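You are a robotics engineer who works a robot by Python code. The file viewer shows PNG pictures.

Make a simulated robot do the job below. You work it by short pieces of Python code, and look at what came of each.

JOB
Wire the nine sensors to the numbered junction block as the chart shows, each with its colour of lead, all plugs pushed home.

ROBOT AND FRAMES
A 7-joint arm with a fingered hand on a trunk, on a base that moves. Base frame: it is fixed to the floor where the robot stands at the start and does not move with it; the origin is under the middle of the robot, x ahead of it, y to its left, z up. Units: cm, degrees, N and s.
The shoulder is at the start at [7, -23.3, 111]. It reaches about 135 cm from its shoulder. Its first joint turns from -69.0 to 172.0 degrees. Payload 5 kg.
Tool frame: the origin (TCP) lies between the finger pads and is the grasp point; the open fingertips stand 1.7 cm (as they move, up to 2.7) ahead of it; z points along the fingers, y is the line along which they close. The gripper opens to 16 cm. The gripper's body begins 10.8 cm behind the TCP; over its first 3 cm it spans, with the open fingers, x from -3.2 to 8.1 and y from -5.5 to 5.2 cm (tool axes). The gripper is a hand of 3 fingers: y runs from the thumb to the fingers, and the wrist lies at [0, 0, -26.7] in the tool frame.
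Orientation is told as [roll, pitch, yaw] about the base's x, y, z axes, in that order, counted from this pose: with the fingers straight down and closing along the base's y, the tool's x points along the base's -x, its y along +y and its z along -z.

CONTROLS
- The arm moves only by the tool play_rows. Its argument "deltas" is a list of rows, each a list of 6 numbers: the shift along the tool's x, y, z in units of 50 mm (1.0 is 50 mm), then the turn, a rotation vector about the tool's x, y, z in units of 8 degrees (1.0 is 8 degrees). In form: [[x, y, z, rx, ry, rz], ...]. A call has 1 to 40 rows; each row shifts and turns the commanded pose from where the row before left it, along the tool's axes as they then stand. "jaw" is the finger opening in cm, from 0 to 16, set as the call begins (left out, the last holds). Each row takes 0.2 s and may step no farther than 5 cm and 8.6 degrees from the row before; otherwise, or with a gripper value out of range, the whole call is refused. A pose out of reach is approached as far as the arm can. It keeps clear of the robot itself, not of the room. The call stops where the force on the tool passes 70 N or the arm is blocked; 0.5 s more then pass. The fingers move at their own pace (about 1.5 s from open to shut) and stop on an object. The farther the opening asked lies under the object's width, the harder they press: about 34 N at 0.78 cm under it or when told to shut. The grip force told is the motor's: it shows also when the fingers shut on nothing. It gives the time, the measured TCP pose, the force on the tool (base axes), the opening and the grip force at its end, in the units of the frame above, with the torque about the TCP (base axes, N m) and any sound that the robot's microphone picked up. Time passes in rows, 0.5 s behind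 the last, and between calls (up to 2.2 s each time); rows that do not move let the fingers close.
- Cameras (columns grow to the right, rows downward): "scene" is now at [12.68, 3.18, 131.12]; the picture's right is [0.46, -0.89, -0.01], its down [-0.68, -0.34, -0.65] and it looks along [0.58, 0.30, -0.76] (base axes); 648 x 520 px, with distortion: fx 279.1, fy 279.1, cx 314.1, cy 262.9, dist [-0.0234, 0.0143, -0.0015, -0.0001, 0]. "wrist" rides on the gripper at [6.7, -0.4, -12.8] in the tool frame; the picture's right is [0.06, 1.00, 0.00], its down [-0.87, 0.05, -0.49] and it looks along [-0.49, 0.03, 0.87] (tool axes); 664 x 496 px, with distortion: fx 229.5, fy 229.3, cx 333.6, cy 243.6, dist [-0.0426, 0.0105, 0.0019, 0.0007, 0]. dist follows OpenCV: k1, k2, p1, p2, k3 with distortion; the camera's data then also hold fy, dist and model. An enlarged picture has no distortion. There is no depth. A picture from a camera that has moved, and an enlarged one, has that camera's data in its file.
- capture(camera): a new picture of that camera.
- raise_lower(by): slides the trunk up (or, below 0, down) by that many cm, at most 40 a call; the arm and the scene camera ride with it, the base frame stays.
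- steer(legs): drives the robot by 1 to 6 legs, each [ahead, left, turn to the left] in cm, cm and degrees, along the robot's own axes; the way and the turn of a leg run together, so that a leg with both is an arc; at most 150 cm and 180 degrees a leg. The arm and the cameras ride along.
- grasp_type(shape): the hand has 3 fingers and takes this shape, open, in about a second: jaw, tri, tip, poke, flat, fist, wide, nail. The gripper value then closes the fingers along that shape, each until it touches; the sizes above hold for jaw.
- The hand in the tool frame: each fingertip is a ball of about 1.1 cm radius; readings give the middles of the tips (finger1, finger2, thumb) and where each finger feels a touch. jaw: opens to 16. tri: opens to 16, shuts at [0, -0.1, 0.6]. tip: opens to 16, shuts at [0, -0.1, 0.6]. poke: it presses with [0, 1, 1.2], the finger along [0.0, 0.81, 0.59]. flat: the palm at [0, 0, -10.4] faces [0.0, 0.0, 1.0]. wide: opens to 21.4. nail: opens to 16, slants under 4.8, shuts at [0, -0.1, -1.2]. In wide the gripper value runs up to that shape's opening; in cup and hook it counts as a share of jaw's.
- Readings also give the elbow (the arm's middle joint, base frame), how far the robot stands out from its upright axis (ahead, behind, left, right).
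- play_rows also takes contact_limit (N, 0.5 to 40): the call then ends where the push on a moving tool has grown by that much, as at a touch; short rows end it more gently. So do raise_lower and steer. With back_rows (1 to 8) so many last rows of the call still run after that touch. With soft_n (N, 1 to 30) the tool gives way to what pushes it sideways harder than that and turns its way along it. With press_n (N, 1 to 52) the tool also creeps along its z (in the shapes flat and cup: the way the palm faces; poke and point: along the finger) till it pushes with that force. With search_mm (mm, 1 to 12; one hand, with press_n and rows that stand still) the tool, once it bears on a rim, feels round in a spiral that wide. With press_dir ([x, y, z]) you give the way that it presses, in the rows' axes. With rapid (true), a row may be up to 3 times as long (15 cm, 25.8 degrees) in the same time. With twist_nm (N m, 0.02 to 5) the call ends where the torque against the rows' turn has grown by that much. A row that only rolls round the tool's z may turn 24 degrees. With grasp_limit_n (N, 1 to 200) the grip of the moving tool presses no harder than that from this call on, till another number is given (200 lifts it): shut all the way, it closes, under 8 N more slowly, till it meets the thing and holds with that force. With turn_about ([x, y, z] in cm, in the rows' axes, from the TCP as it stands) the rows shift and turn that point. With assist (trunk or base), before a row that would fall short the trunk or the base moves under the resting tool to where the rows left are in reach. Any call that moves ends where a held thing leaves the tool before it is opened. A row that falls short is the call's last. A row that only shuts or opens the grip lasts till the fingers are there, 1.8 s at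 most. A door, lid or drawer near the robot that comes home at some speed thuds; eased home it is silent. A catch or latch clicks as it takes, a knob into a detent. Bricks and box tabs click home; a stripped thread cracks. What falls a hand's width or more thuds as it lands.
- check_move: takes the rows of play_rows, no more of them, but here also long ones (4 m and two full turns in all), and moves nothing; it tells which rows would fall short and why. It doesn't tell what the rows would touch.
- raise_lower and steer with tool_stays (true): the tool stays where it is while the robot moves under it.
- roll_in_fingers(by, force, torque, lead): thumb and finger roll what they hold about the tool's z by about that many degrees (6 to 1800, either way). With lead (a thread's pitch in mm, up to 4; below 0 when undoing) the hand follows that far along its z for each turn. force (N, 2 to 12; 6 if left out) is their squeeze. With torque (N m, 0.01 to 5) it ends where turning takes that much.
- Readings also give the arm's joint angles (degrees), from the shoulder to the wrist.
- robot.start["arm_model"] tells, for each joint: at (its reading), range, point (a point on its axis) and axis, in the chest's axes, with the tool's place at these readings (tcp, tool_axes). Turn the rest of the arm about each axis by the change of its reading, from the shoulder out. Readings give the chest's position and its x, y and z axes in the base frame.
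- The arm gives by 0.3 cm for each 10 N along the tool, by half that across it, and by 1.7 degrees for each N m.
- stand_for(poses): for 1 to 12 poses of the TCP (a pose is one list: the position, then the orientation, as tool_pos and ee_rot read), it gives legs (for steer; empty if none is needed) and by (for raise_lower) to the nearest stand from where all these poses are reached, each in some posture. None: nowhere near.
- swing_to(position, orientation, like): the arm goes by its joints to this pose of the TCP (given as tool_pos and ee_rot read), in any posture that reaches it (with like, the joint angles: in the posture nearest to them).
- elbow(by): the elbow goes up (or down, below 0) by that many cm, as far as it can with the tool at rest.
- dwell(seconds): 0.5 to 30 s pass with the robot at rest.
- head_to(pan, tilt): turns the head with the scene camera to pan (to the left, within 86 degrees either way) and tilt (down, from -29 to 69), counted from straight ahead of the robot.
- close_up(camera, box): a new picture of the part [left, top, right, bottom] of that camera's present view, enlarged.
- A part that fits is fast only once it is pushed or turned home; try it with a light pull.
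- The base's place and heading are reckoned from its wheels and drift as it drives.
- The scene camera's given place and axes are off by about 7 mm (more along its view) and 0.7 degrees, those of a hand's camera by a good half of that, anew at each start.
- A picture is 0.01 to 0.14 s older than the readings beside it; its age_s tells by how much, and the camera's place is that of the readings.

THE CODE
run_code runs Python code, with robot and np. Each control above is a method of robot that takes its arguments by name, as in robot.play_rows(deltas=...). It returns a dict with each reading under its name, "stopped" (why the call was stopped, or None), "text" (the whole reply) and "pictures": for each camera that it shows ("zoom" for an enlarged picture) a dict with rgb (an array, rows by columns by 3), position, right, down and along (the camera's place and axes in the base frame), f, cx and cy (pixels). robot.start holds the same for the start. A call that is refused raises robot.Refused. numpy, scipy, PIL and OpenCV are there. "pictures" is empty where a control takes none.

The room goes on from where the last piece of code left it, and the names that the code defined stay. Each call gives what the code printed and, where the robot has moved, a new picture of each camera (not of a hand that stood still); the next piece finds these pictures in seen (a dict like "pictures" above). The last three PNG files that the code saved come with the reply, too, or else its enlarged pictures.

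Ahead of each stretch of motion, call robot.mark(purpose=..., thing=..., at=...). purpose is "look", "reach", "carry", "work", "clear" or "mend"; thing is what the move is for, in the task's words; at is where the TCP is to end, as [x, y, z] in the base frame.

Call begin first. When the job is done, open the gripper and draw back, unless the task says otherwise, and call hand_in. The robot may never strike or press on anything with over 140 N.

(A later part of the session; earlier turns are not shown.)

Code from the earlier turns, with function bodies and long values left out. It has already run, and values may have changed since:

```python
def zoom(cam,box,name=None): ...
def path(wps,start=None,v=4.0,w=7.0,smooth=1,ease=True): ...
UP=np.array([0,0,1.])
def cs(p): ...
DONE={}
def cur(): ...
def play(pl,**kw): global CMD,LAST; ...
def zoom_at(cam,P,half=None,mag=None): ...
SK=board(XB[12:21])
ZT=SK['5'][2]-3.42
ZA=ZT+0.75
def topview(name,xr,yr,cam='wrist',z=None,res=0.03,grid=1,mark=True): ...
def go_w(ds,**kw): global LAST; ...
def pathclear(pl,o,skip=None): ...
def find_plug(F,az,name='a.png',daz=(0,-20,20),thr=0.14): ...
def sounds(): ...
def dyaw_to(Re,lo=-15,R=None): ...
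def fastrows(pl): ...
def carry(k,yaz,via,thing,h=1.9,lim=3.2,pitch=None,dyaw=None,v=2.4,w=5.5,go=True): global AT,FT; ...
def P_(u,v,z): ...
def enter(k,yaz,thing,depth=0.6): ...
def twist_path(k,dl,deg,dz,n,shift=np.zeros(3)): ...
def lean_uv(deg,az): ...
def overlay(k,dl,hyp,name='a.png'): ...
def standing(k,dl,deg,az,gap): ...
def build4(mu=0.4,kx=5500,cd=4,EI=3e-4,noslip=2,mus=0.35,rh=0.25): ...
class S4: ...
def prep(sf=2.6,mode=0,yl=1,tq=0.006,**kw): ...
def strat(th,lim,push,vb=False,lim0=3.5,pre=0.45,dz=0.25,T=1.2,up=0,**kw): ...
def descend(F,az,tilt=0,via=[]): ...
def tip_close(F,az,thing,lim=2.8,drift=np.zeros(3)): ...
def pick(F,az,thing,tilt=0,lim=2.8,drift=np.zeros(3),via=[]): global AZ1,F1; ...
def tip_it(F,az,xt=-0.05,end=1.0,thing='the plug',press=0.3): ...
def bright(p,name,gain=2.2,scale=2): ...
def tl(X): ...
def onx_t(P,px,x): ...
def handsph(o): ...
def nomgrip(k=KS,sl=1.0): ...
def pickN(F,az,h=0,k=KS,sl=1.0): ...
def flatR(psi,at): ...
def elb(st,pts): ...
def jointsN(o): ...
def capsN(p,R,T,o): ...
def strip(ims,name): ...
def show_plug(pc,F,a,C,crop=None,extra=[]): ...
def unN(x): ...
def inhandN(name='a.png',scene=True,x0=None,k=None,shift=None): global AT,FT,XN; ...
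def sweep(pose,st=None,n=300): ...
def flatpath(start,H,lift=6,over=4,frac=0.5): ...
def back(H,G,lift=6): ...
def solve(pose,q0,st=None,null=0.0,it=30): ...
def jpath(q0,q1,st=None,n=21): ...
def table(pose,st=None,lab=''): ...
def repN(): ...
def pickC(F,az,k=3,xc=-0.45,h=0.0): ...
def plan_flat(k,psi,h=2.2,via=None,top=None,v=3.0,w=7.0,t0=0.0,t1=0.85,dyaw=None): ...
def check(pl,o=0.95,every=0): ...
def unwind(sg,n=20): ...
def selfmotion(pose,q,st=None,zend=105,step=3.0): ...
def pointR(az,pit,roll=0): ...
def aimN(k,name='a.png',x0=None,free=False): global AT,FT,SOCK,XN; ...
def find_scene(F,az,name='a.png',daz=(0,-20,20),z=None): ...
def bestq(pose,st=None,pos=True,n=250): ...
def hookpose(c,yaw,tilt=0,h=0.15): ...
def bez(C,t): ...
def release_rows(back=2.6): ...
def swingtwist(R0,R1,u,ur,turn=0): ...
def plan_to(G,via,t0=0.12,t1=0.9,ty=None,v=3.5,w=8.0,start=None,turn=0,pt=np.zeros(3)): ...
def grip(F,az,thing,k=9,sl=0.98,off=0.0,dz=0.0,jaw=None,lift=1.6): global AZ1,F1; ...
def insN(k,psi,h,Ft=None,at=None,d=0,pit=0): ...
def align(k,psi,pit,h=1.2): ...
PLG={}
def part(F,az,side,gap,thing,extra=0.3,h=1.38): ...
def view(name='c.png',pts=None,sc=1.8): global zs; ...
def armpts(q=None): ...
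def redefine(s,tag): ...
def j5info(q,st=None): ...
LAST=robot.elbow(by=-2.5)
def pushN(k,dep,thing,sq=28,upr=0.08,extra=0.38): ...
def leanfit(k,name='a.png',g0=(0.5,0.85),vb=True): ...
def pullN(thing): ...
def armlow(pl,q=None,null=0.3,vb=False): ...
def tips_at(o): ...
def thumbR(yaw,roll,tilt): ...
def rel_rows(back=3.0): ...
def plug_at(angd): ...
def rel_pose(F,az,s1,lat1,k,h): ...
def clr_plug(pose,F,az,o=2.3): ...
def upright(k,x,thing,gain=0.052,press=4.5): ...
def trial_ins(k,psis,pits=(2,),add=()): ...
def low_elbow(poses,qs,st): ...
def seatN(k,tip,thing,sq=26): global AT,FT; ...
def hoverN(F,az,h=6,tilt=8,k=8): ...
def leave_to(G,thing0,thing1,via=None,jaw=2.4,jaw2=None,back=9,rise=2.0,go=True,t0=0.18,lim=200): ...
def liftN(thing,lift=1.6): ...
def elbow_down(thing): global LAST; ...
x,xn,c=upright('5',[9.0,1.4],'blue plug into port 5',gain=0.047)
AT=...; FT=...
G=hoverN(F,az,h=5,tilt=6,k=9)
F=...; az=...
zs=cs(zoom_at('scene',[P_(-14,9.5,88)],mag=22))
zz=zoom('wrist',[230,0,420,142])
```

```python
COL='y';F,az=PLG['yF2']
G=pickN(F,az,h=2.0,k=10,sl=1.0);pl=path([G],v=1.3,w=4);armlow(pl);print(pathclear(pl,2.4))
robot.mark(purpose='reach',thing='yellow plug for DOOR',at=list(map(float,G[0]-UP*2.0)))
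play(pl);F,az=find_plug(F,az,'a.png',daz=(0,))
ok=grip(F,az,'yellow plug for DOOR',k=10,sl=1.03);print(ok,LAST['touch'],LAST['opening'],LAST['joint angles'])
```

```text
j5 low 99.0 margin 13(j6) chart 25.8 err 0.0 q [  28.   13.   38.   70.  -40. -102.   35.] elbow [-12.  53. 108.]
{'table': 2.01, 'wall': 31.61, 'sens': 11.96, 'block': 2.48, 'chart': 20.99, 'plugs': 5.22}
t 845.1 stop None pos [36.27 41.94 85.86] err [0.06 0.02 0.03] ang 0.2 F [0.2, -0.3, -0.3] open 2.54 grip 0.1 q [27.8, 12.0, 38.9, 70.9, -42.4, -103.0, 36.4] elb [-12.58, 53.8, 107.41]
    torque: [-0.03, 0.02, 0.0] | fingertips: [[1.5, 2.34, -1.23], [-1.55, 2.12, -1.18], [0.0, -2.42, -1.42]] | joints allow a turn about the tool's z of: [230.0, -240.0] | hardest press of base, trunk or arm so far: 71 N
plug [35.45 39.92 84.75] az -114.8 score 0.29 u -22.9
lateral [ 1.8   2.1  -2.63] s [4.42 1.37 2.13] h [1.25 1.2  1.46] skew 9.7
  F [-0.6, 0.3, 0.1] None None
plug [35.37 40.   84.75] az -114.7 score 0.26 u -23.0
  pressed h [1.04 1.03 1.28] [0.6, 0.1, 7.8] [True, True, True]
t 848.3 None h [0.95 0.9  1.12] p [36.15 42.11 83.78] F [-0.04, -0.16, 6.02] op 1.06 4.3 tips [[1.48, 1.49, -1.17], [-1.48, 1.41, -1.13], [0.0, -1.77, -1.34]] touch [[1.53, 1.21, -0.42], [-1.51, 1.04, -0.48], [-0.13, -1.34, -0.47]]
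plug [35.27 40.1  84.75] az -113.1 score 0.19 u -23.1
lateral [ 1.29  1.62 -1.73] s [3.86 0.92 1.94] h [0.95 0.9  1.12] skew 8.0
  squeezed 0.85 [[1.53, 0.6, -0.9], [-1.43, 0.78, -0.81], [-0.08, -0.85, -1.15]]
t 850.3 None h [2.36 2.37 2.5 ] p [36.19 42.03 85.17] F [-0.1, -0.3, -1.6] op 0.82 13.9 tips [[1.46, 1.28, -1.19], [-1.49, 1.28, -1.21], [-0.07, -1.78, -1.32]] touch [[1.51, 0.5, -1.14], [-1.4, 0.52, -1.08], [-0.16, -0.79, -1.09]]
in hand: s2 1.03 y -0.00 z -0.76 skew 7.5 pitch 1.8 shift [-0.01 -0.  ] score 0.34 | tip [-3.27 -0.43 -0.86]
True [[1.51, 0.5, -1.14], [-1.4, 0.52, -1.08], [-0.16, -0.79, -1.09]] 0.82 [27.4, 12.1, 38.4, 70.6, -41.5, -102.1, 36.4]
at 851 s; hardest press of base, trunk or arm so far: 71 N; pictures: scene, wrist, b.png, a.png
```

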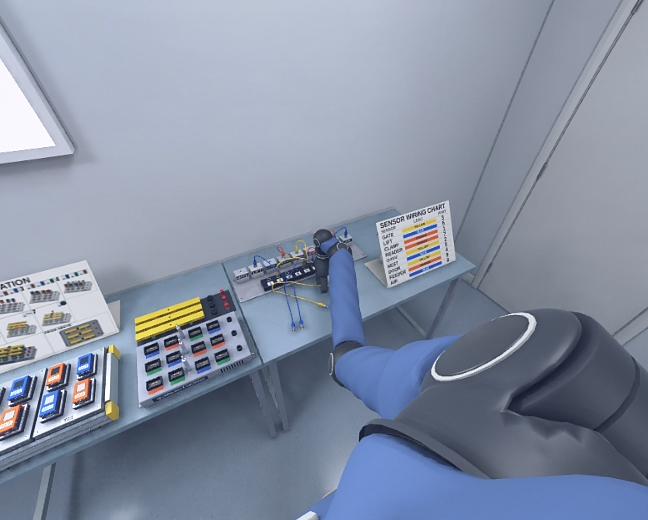

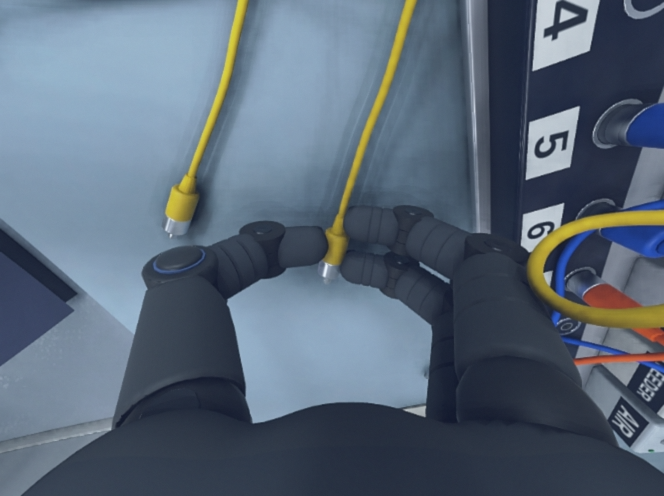

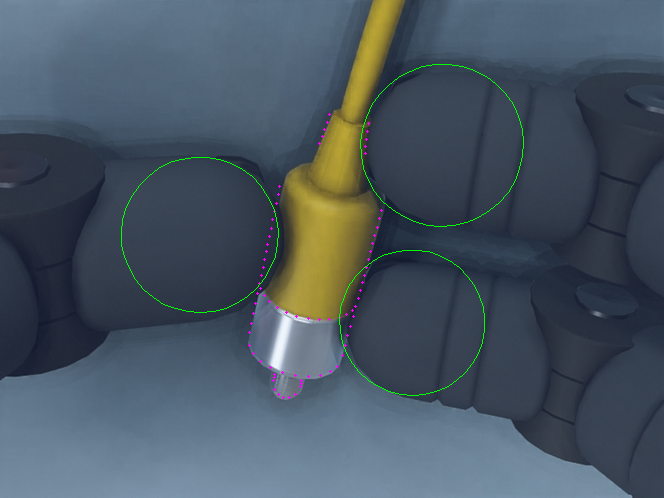

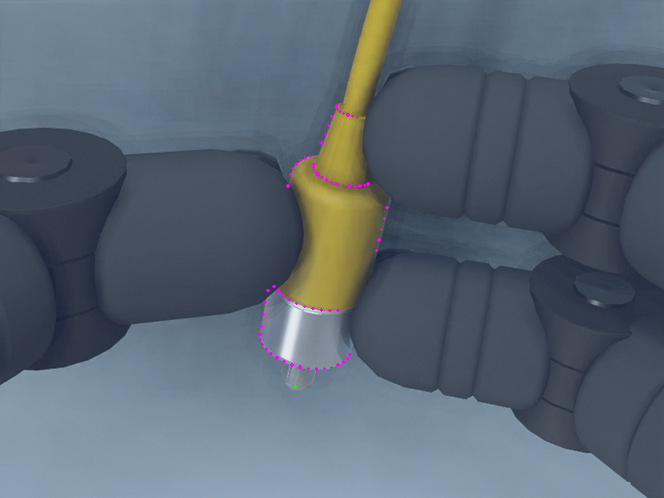

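```python
def clr_each(pose,o=0.85,skip=None):
    S=handsph(o);P=S[:,:3]@pose[1].T+pose[0];r=S[:,3];out={}
    for k in DONE:
        if k==skip: continue
        c=[round(float((np.linalg.norm(P-SK[k]-[0,0,h],axis=1)-r-rr).min()),2) for h,rr in ((1.5,0.75),(2.4,0.8),(3.7,0.35))]
        if min(c)<1.5: out[k]=c
    return out
for psi in (-8,-12,-16,-20):
    for pit in (3,6,9):
        print(psi,pit,clr_each(insN('DOOR',psi,0.08,pit=pit)))
```

```text
-8 3 {'7': [0.69, 0.02, -0.78], 'FEEDER': [1.28, 1.36, 2.07]}
-8 6 {'7': [1.0, 0.38, -0.34], 'FEEDER': [1.22, 1.29, 1.96]}
-8 9 {'7': [1.36, 0.65, 0.12], 'FEEDER': [1.16, 1.22, 1.87]}
-12 3 {'7': [0.42, -0.13, -0.44], 'FEEDER': [1.49, 1.56, 2.24]}
-12 6 {'7': [0.76, 0.1, -0.07], 'FEEDER': [1.41, 1.48, 2.1]}
-12 9 {'7': [1.15, 0.4, 0.05], 'FEEDER': [1.34, 1.4, 1.97]}
-16 3 {'7': [0.3, -0.27, -0.16], '6': [1.5, 1.08, 1.3]}
-16 6 {'7': [0.66, -0.02, -0.18], '6': [1.8, 1.28, 1.32]}
-16 9 {'7': [1.07, 0.3, -0.08], '6': [2.16, 1.56, 1.43]}
-20 3 {'7': [0.35, -0.21, -0.1], '6': [0.77, 0.28, 0.44]}
-20 6 {'7': [0.71, 0.04, -0.11], '6': [1.15, 0.54, 0.49]}
-20 9 {'7': [1.12, 0.36, -0.01], '6': [1.57, 0.89, 0.65]}
at 851 s; hardest press of base, trunk or arm so far: 71 N; pictures: none, as the robot has not moved
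```

```python
H=insN('DOOR',-11,2.6,pit=8);p,R=cur();F0=p+R@FT
pl=plan_to(H,[F0+[-2,-1,12],np.array([42,35,105.]),np.array([58,33,104.]),SK['DOOR']+[0.3,0,8]],t0=0.08,t1=0.75,pt=FT,v=2.6,w=6.0)
armlow(pl);ok,pc=check(pl,o=0.85,every=4)
if ok and min(pc.values())>0.7:
    robot.mark(purpose='carry',thing='yellow plug to DOOR',at=list(map(float,H[0])))
    play(pl);print(j5info(LAST['joint angles']))
    tip=aimN('DOOR',free=True);view()
```

```text
j5 low 97.8 margin 6(j6) chart 18.7 err 0.0 q [ 30.  10.  55.  55. -26.  -7.  61.] elbow [-11.  56. 108.]
26 rows {'table': 1.47, 'wall': 16.28, 'sens': 2.79, 'block': 2.7, 'chart': 12.96, 'plugs': 1.67} | every row is in reach
0 [36.2 42.  85.2] [  28.   13.   38.   69.  -41. -101.   36.] e0.0 elb [-12.  53. 108.] ([59.0, 25.9, 25.9, 26.4], 38.9)
4 [36.1 40.8 94. ] [  30.   10.   42.   79.  -37. -109.   31.] e0.0 elb [-12.  56. 108.] ([60.4, 28.3, 27.7, 25.4], 39.7)
8 [ 40.6  38.5 101. ] [ 27.  10.  41.  89. -30. -97.  39.] e0.0 elb [-13.  55. 107.] ([60.5, 31.2, 30.1, 23.4], 38.8)
12 [ 47.   36.3 104.2] [ 25.  12.  40.  89. -22. -78.  48.] e0.0 elb [-15.  53. 106.] ([60.1, 31.0, 28.6, 21.1], 35.6)
16 [ 53.1  34.7 105.3] [ 26.   9.  43.  85. -17. -55.  54.] e0.0 elb [-15.  55. 106.] ([61.6, 29.5, 25.1, 19.6], 32.1)
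20 [ 57.5  33.5 104.5] [ 28.   6.  52.  76. -21. -31.  60.] e0.0 elb [-14.  59. 107.] ([63.3, 26.6, 21.5, 18.7], 29.3)
24 [60.5 33.  98.7] [ 30.   8.  55.  61. -25. -11.  62.] e0.0 elb [-12.  57. 108.] ([61.2, 22.9, 19.4, 19.1], 26.7)
26 [60.6 33.  94.9] [ 30.  10.  55.  55. -26.  -7.  61.] e0.0 elb [-11.  56. 108.] ([60.2, 22.2, 19.5, 19.4], 26.5)
t 857.5 stop None pos [60.46 33.19 95.16] err [-0.17  0.23  0.31] ang 0.3 F [-0.2, 0.7, 0.8] open 0.79 grip 14.0 q [28.9, 9.6, 52.9, 57.1, -24.8, -6.4, 63.3] elb [-12.78, 55.38, 107.48]
    torque: [-0.01, 0.01, 0.01] | fingertips: [[1.57, 1.21, -1.34], [-1.49, 1.28, -1.21], [-0.07, -1.78, -1.32]] | touch: [[1.49, 0.44, -0.99], [-1.38, 0.54, -1.1], [-0.12, -0.82, -1.07]] | joints allow a turn about the tool's z of: [210.0, -360.0] | hardest press of base, trunk or arm so far: 71 N
(array([24.5, 36. , 98.5]), 19, array([33.8, 35.1, 98.6]), 71)
rings [-0.16  0.13] 5161 [ 0.44 -0.43] 175
s2 0.98 y 0.00 z -0.72 skew 7.2 pitch 2.2 lam 0.00 score 0.34 | tip-socket u,v,z [0.03 0.07 1.98] lean u,v [ 8.1 -1.2]
at 859 s; hardest press of base, trunk or arm so far: 71 N; pictures: scene, wrist, a.png, c.png
```

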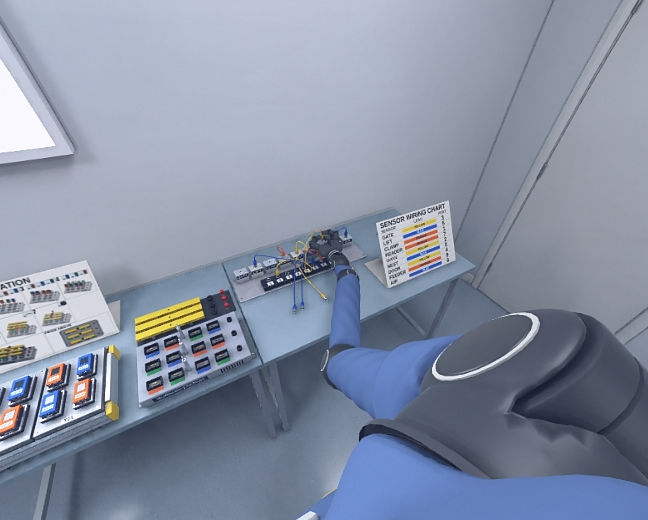

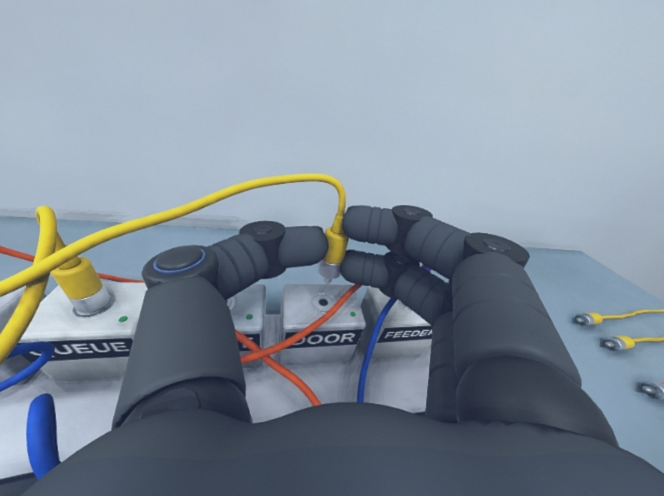

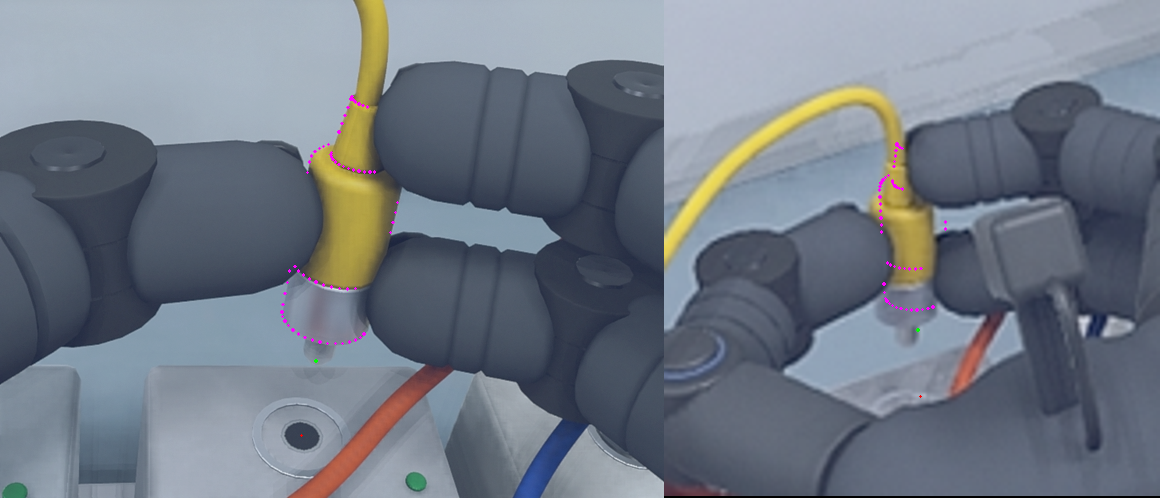

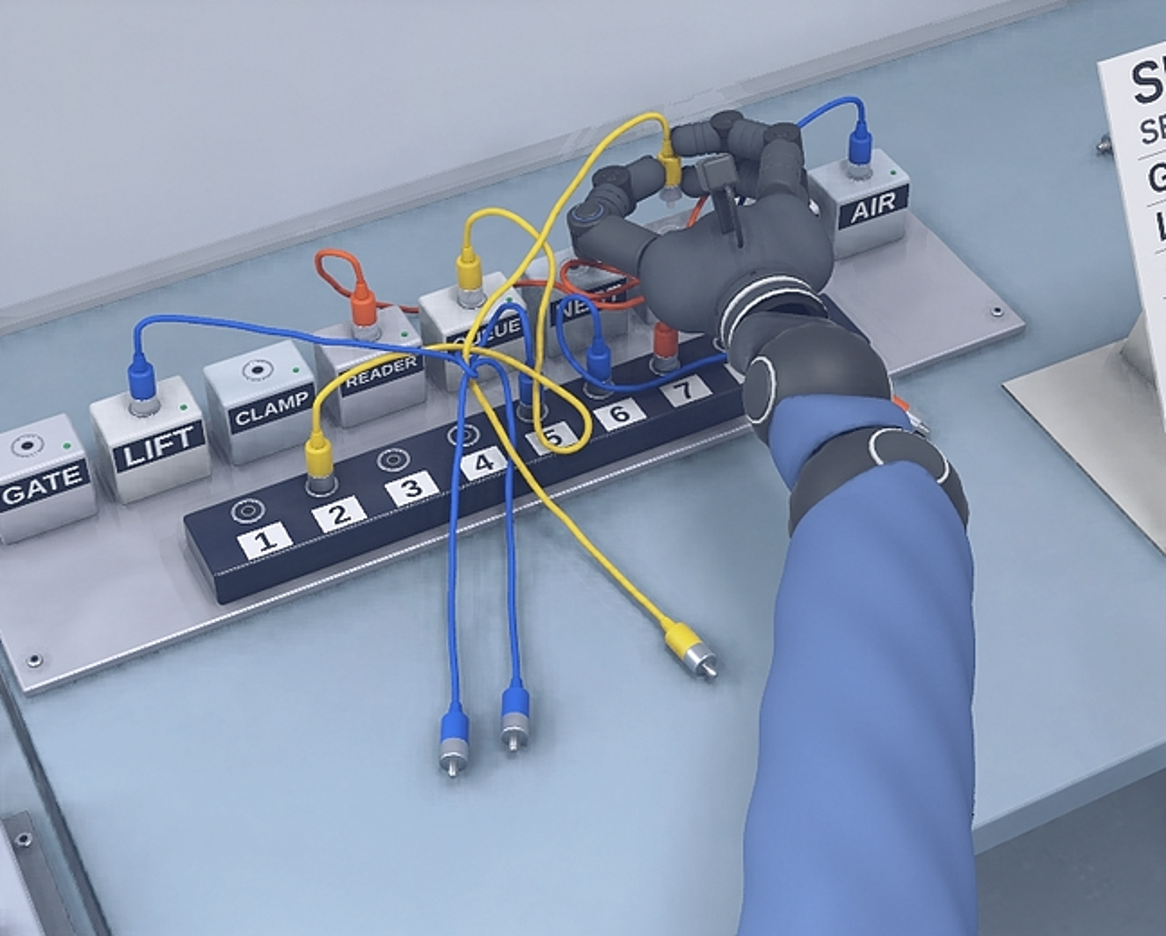

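```python
H=align('DOOR',-11,7.5,h=1.35);play(path([H],v=0.6,w=2),contact_limit=6)
tip=aimN('DOOR',free=True);zz=zoom('wrist',[250,200,450,350]);bright(zz,'b.png',1.3,1.6)
```

```text
t 860.6 stop None pos [60.63 33.   93.67] err [ 0.23 -0.09  0.09] ang 0.4 F [0.4, 0.6, 3.0] open 0.79 grip 13.7 q [29.0, 10.3, 53.1, 54.1, -25.1, -4.2, 63.0] elb [-12.44, 54.83, 107.77]
    torque: [0.08, 0.24, -0.05] | fingertips: [[1.57, 1.21, -1.34], [-1.49, 1.28, -1.21], [-0.07, -1.78, -1.32]] | touch: [[1.37, 0.36, -0.98], [-1.42, 0.5, -1.1], [-0.12, -0.87, -1.05]] | joints allow a turn about the tool's z of: [200.0, -360.0] | hardest press of base, trunk or arm so far: 71 N
rings [0.07 0.06] 4874 [-0.15  0.07] 817
s2 0.95 y -0.01 z -0.76 skew 6.5 pitch 2.0 lam 0.02 score 0.35 | tip-socket u,v,z [-0.07 -0.03  0.53] lean u,v [ 7.6 -0.9]
at 861 s; hardest press of base, trunk or arm so far: 71 N; pictures: scene, wrist, a.png, b.png
```

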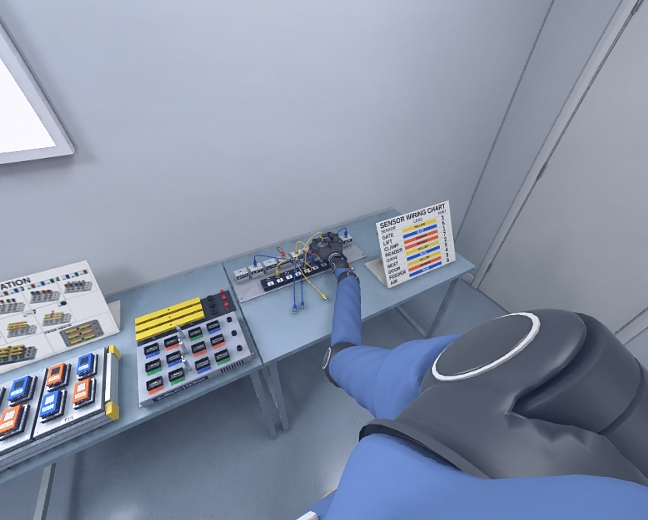

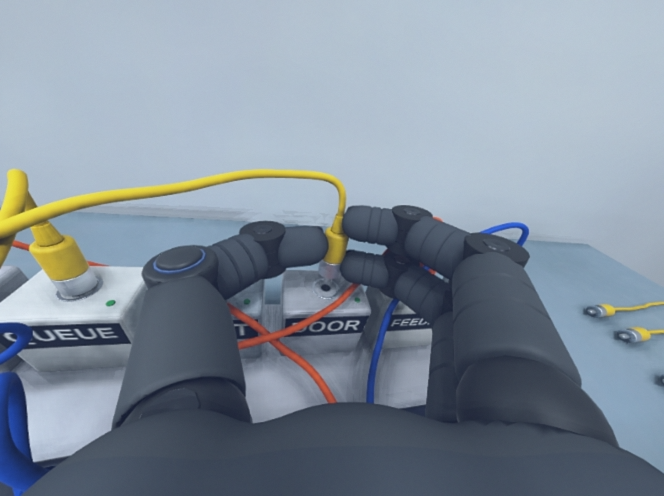

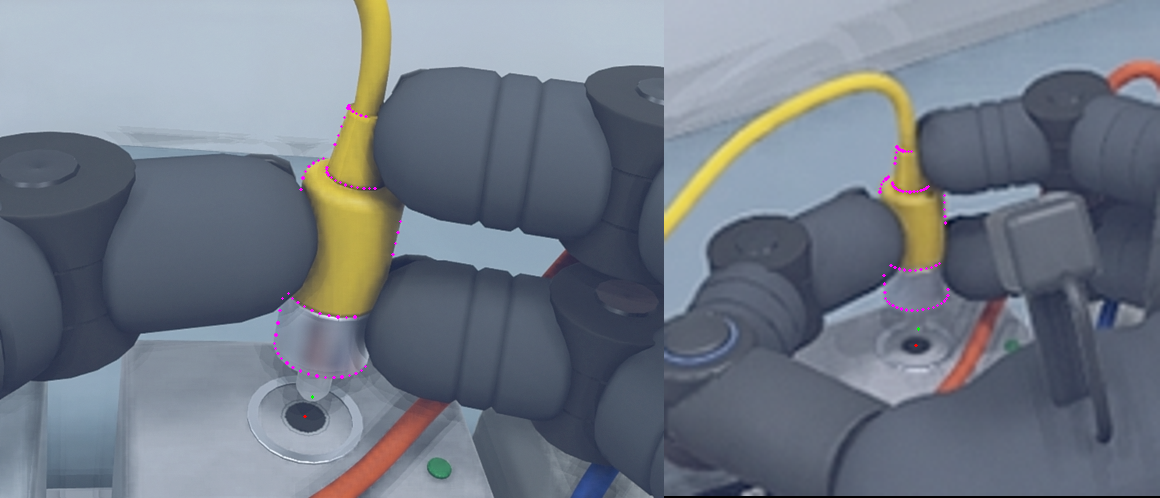

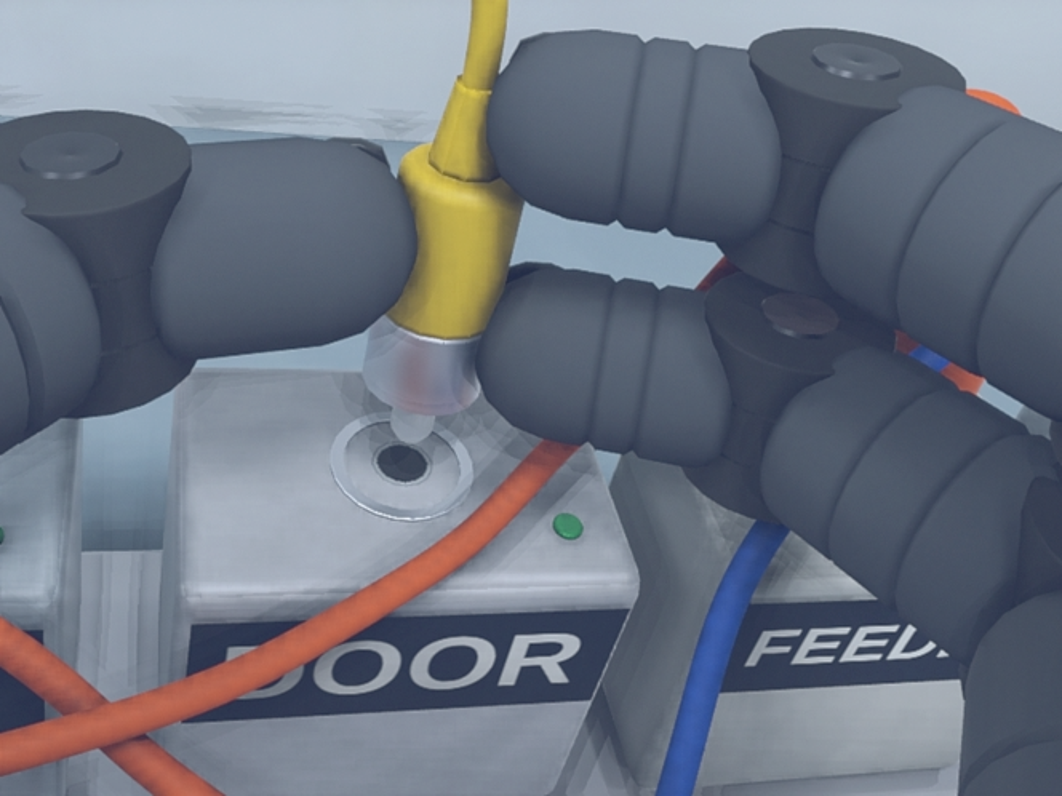

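```python
def startN(k,tip,thing,extra=0.0):
    p,R=cur();a=R@AT;z0=p[2];lat=-tip*[1,1,0];up_=a*[1,1,0]*2.0
    robot.mark(purpose='work',thing=thing,at=list(map(float,p-tip-UP*0.87)))
    d=max(tip[2]-0.15,0);rows=([lat-UP*d*0.55,-UP*d*0.45] if d>0.5 else [lat-UP*d])+[-UP*0.2,-UP*0.2,-UP*(0.17+extra/2)+up_*0.4,-UP*(0.13+extra/2)+up_*0.4,0*UP,0*UP]
    go_w(rows,contact_limit=9);f=LAST.get('mean force',LAST['ft_force']);dep=z0-cur()[0][2]-tip[2];print('started: depth %.2f'%dep,f,LAST['torque'],LAST['stopped'],LAST.get('touch'),sounds())
    x,xn,c=leanfit(k,g0=(0.55,),vb=False);print('lean %.1f %.1f gap %.2f'%tuple(x[:3]));return x,xn
x,xn=startN('DOOR',tip,'yellow plug into DOOR',extra=0.15);zz=zoom('wrist',[250,200,450,350]);bright(zz,'b.png',1.3,1.6)
```

```text
started: depth 0.30 [1.46, 1.57, 11.09] [0.18, 0.48, -0.13] None [[1.33, 0.46, -0.51], [-1.48, 0.51, -0.8], [-0.38, -0.86, -0.68]] ['hardest press of base, trunk or arm so far: 71 N']
ring [-0.04  0.18 -0.01] 2726 in hand [ 0.88 -0.04 -0.43  6.79  5.94  0.  ]
lean 11.9 0.1 gap 0.67
at 862 s; hardest press of base, trunk or arm so far: 71 N; pictures: scene, wrist, a.png, b.png
```

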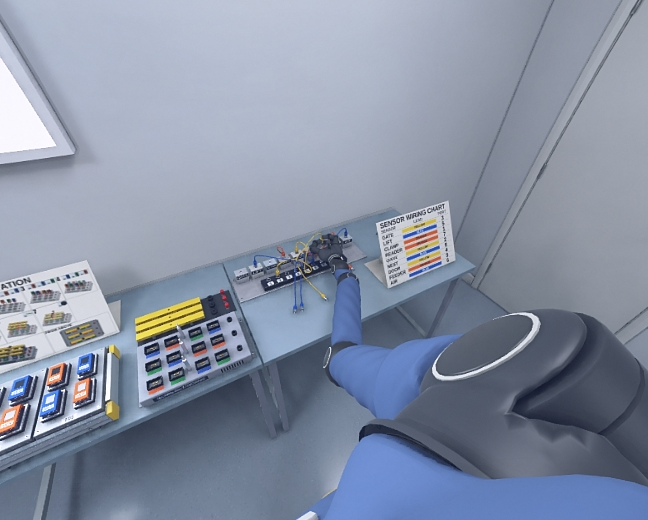

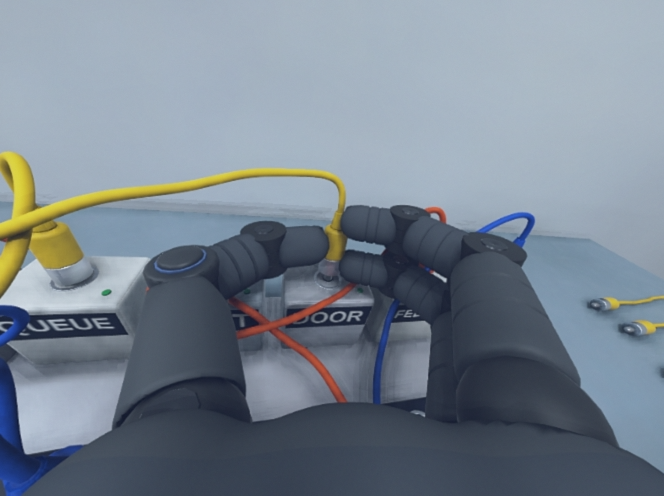

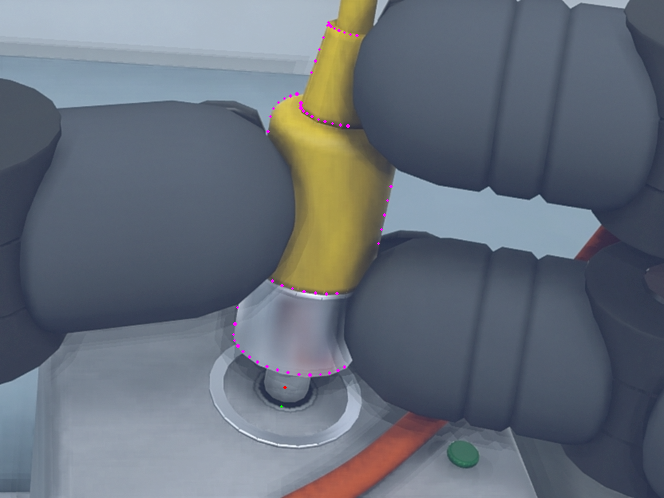

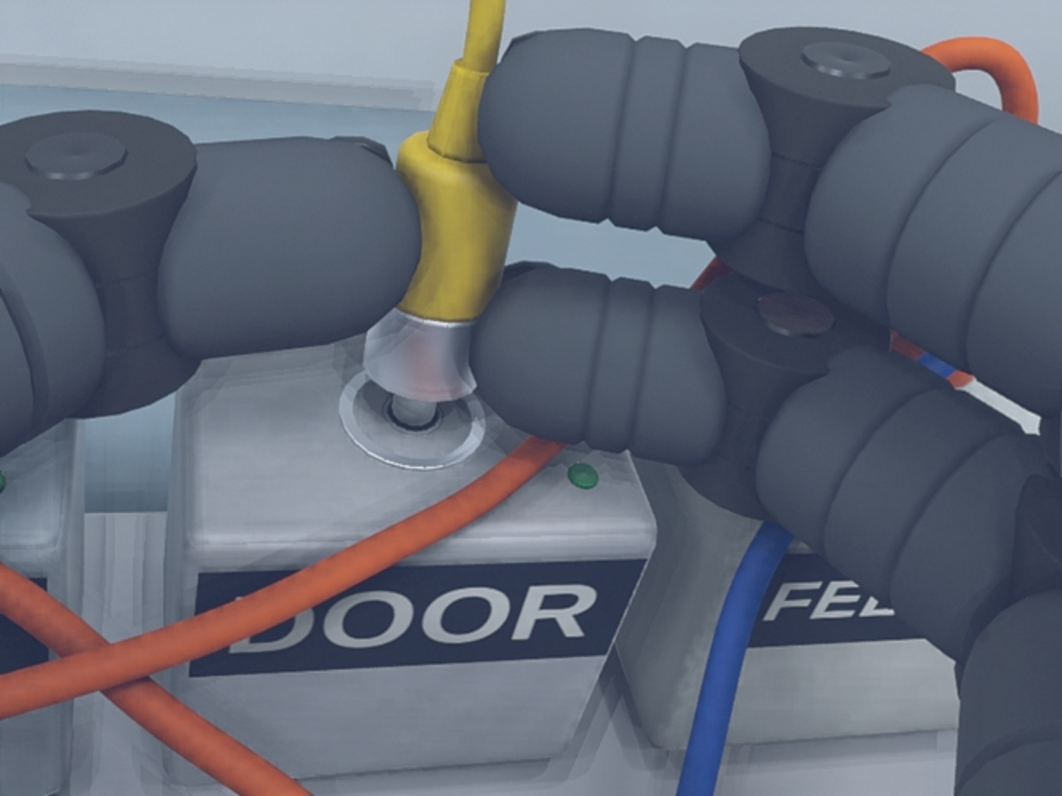

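```python
x,xn,c=upright('DOOR',[11.9,0.1],'yellow plug into DOOR',gain=0.04,press=9.5);print(LAST['torque'])
zz=zoom('wrist',[250,200,450,350]);bright(zz,'b.png',1.3,1.6)
```

```text
moved [-0.4   0.06 -0.04] [3.4, 1.9, 8.8] 0.46 ['hardest press of base, trunk or arm so far: 71 N'] [[1.21, 0.27, -0.44], [-1.13, 0.52, -0.47], [-0.42, -0.83, -0.53]]
score 0.362 lean away 7.2 left 1.8 gap 0.61 dl -0.01
score 0.358 lean away 6.2 left 1.6 gap 0.63 dl 0.00
score 0.164 lean away 17.9 left 1.5 gap 0.17 dl -0.00
ring [-0.07  0.18 -0.01] 1684 in hand [ 0.86 -0.08 -0.31  5.01  1.37  0.  ]
[0.19, 0.35, -0.09]
at 864 s; hardest press of base, trunk or arm so far: 71 N; pictures: scene, wrist, a.png, b.png
```

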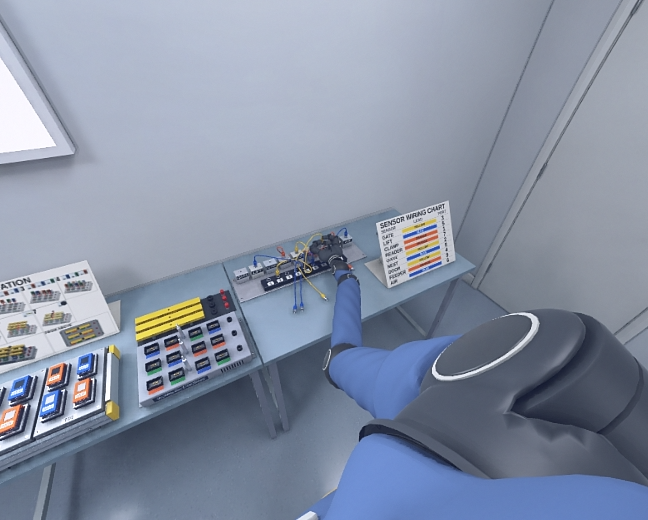

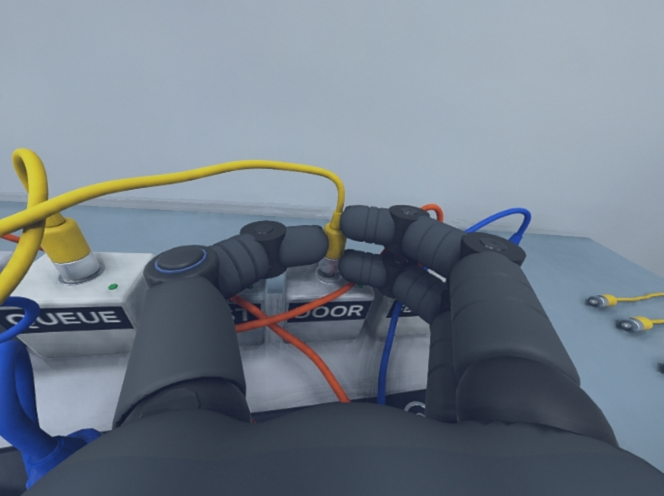

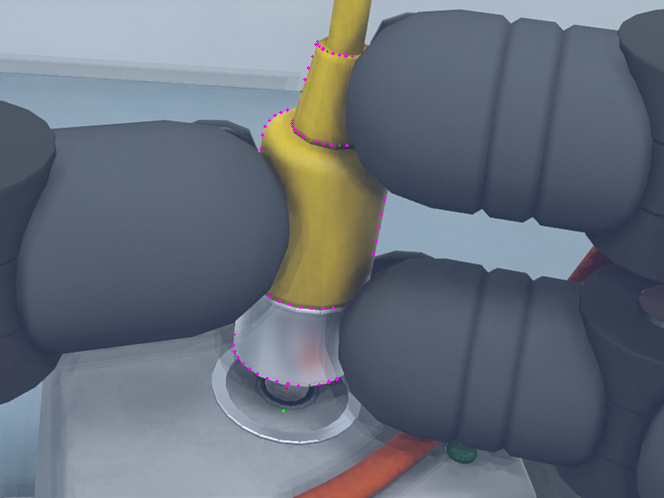

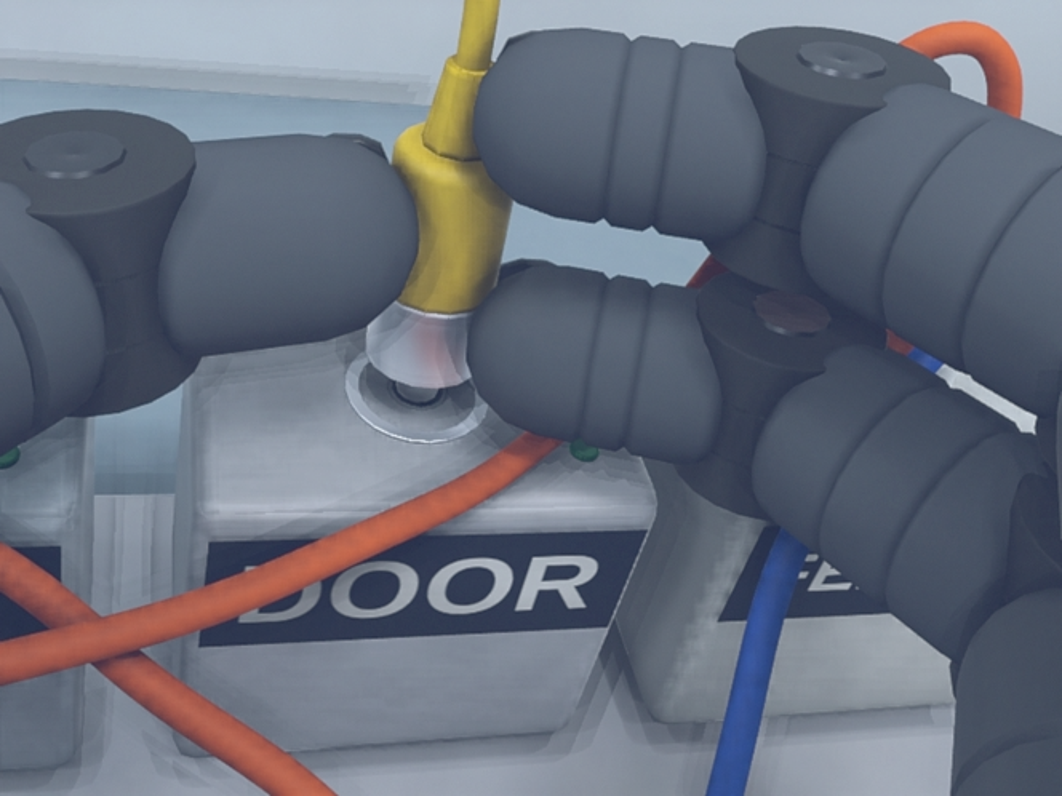

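```python
def regrip(k,fw,upz,thing,jaw=1.25,g=13):
    p0,R=cur();zt=R[:,2]*[1,1,0];zt/=np.linalg.norm(zt)
    robot.mark(purpose='work',thing=thing,at=list(map(float,p0+zt*fw+UP*upz)))
    d=zt*fw+UP*upz
    go_w([zt*0.08,0*UP]+[(d-zt*0.08)*s_ for s_ in (0.2,0.3,0.3,0.2)],jaw=jaw)
    print('moved',cur()[0]-p0,LAST['ft_force'],LAST['opening'],LAST.get('touch'));return leanfit(k,g0=(0.55,))
x,xn,c=regrip('DOOR',0.6,0.72,'take the started yellow plug higher')
```

```text
moved [ 0.48 -0.16  0.4 ] [-0.5, 1.1, 1.0] 1.32 None
score 0.617 lean away 6.7 left -2.3 gap 0.70 dl -0.02
score 0.611 lean away 6.5 left -2.3 gap 0.71 dl -0.02
score 0.611 lean away 6.8 left -2.4 gap 0.70 dl -0.02
ring [-0.07  0.08 -0.01] 1144 in hand [ 1.34  0.13 -0.77  9.38  0.99  0.  ]
at 867 s; hardest press of base, trunk or arm so far: 71 N; pictures: scene, wrist, a.png
```

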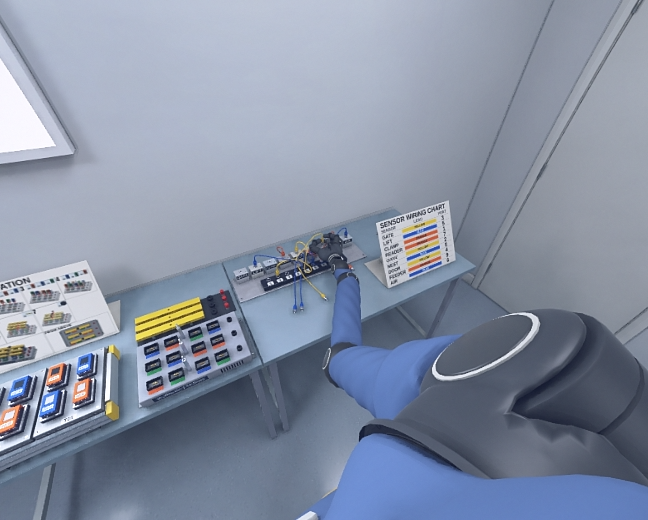

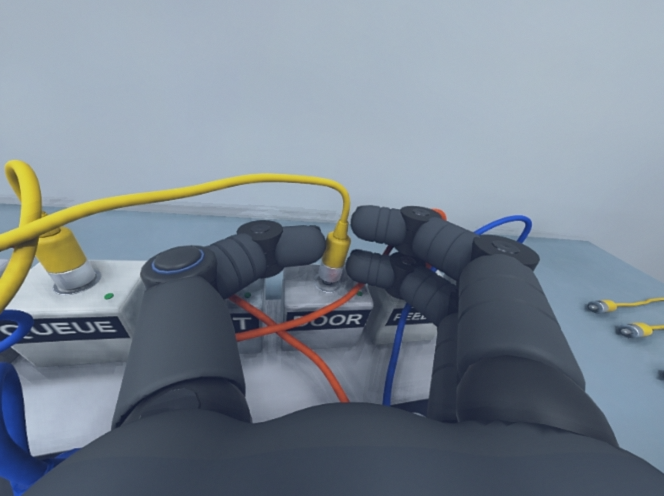

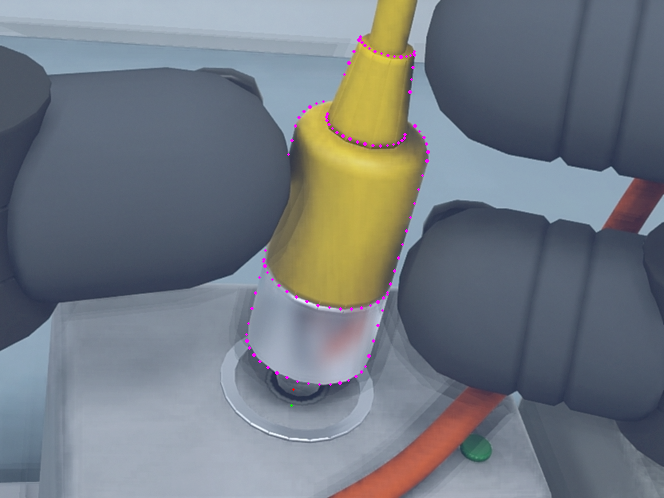

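```python
go_w([UP*0.12,0*UP,0*UP],jaw=0,grasp_limit_n=14);print(LAST['opening'],LAST['touch'],LAST['ft_force'])
x,xn,c=leanfit('DOOR',g0=(0.65,),vb=False);print(x)
if np.hypot(x[0],x[1])>4: x,xn,c=upright('DOOR',x,'yellow plug into DOOR',gain=0.055,press=6.5)
if np.hypot(x[0],x[1])<5 and x[2]<0.76:
    FT,AT=unN(xn);ok=pushN('DOOR',0.95-x[2],'yellow plug into DOOR',upr=0.1,extra=0.5,sq=26);print(ok,sounds(),LAST['torque'])
```

```text
0.74 [[1.27, 0.49, -1.0], [-1.46, 0.65, -1.04], [-0.09, -0.79, -1.17]] [-0.6, 0.2, 0.1]
ring [ 0.07 -0.16 -0.01] 1103 in hand [ 1.6   0.17 -0.19  5.29  7.08  0.  ]
[12.83  1.84  0.29  0.05]
moved [-0.49 -0.08 -0.02] [2.4, 0.9, 5.9] 0.56 ['hardest press of base, trunk or arm so far: 71 N'] [[1.32, 0.52, -1.03], [-1.17, 0.51, -0.78], [-0.19, -0.72, -0.87]]
score 0.451 lean away 0.7 left -2.5 gap 0.46 dl -0.00
score 0.451 lean away 0.7 left -2.5 gap 0.46 dl -0.00
score 0.450 lean away 1.0 left -2.5 gap 0.45 dl -0.01
ring [ 0.17  0.13 -0.01] 2540 in hand [ 1.64  0.07 -0.33  9.44 -4.96  0.  ]
pushed: depth 1.10 [2.11, 4.04, 14.1] None ['heard: snap', 'hardest press of base, trunk or arm so far: 71 N'] [[1.3, 0.5, -1.03], [-1.17, 0.51, -0.6], [-0.25, -0.75, -0.66]]
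pull [4.34, 1.98, 0.91] rose 0.09 None ['hardest press of base, trunk or arm so far: 71 N']
False ['hardest press of base, trunk or arm so far: 71 N'] [0.17, 0.18, -0.09]
at 873 s; hardest press of base, trunk or arm so far: 71 N; pictures: scene, wrist, a.png, b.png
```

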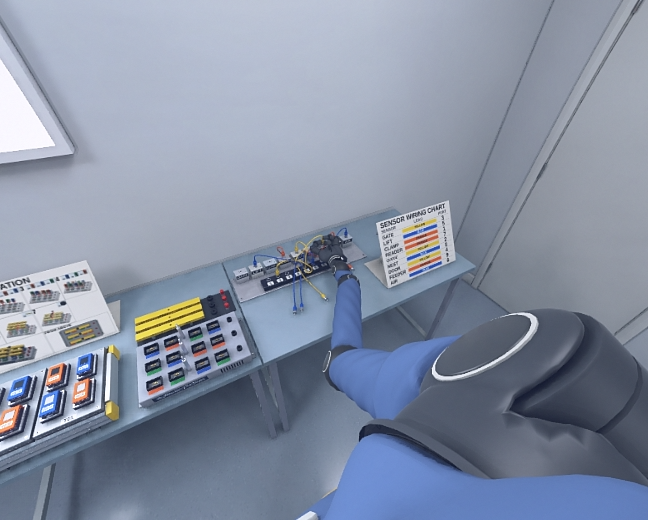

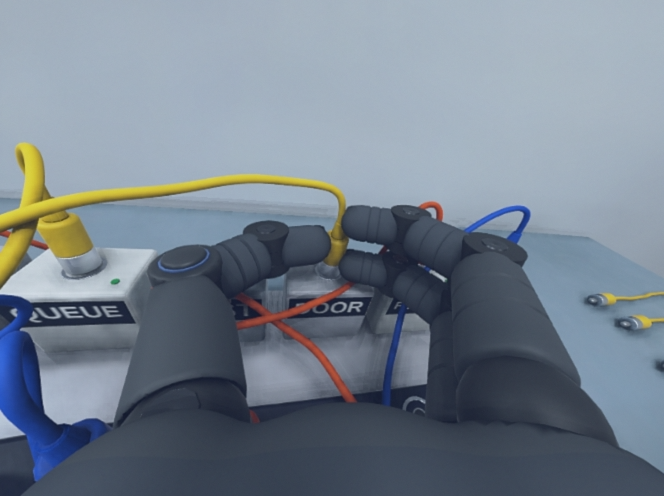

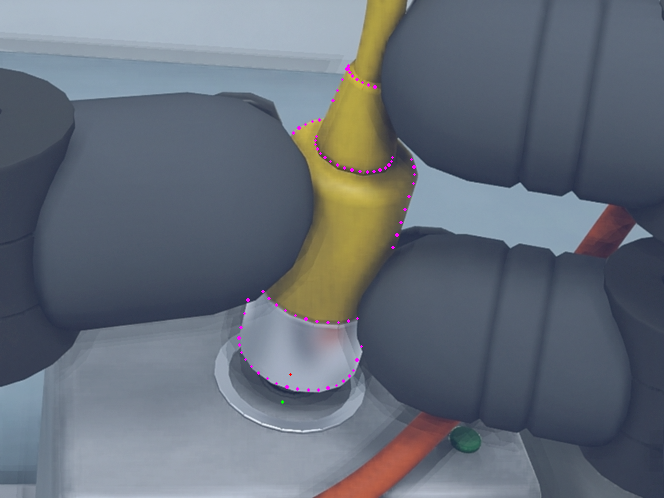

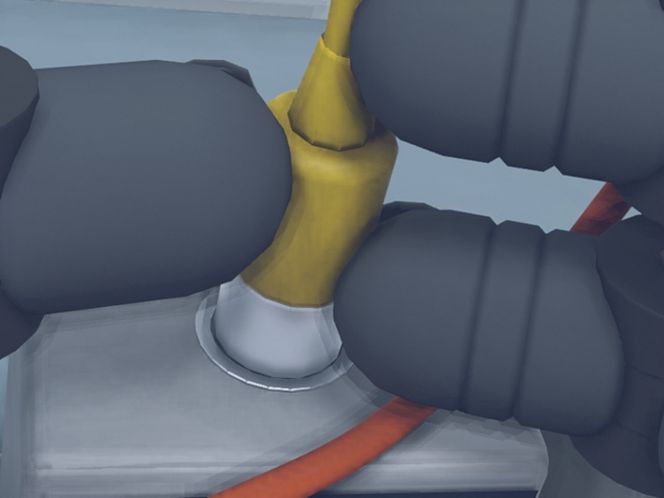

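```python
f=pullN('yellow plug in DOOR');print(LAST['torque'])
zz=zoom('wrist',[283,215,393,298]);bright(zz,'b.png',1.2,1.0)
if f<-1.0: DONE['DOOR']='y';PLG.pop('yF2',None)
COL='b';F,az,pz=find_scene([26.3,59,ZA],172,None);F2,az2,pz=find_scene([27.5,54.7,ZA],168,None);PLG['bA1']=(F,az);PLG['bA2']=(F2,az2)
COL='y';F3,az3,pz=find_scene([28.5,42.5,ZA],200,None);PLG['yF1']=(F3,az3)
topview('a.png',(18,50),(36,68),cam='scene',z=ZA,res=0.04,grid=2,mark=False);view()
```

```text
pull [4.29, 1.69, -0.13] rose 0.05 None ['hardest press of base, trunk or arm so far: 71 N']
[0.09, 0.1, -0.07]
plug [27.08 57.82 84.75] az 161.6 score 0.27 uv [-29.1  14.7]
plug [27.53 54.62 84.75] az 163.5 score 0.28 uv [-29.1  11.4]
plug [29.23 42.87 84.75] az -165.9 score 0.26 uv [-28.8  -0.4]
at 874 s; hardest press of base, trunk or arm so far: 71 N; pictures: scene, wrist, b.png, a.png, c.png
```

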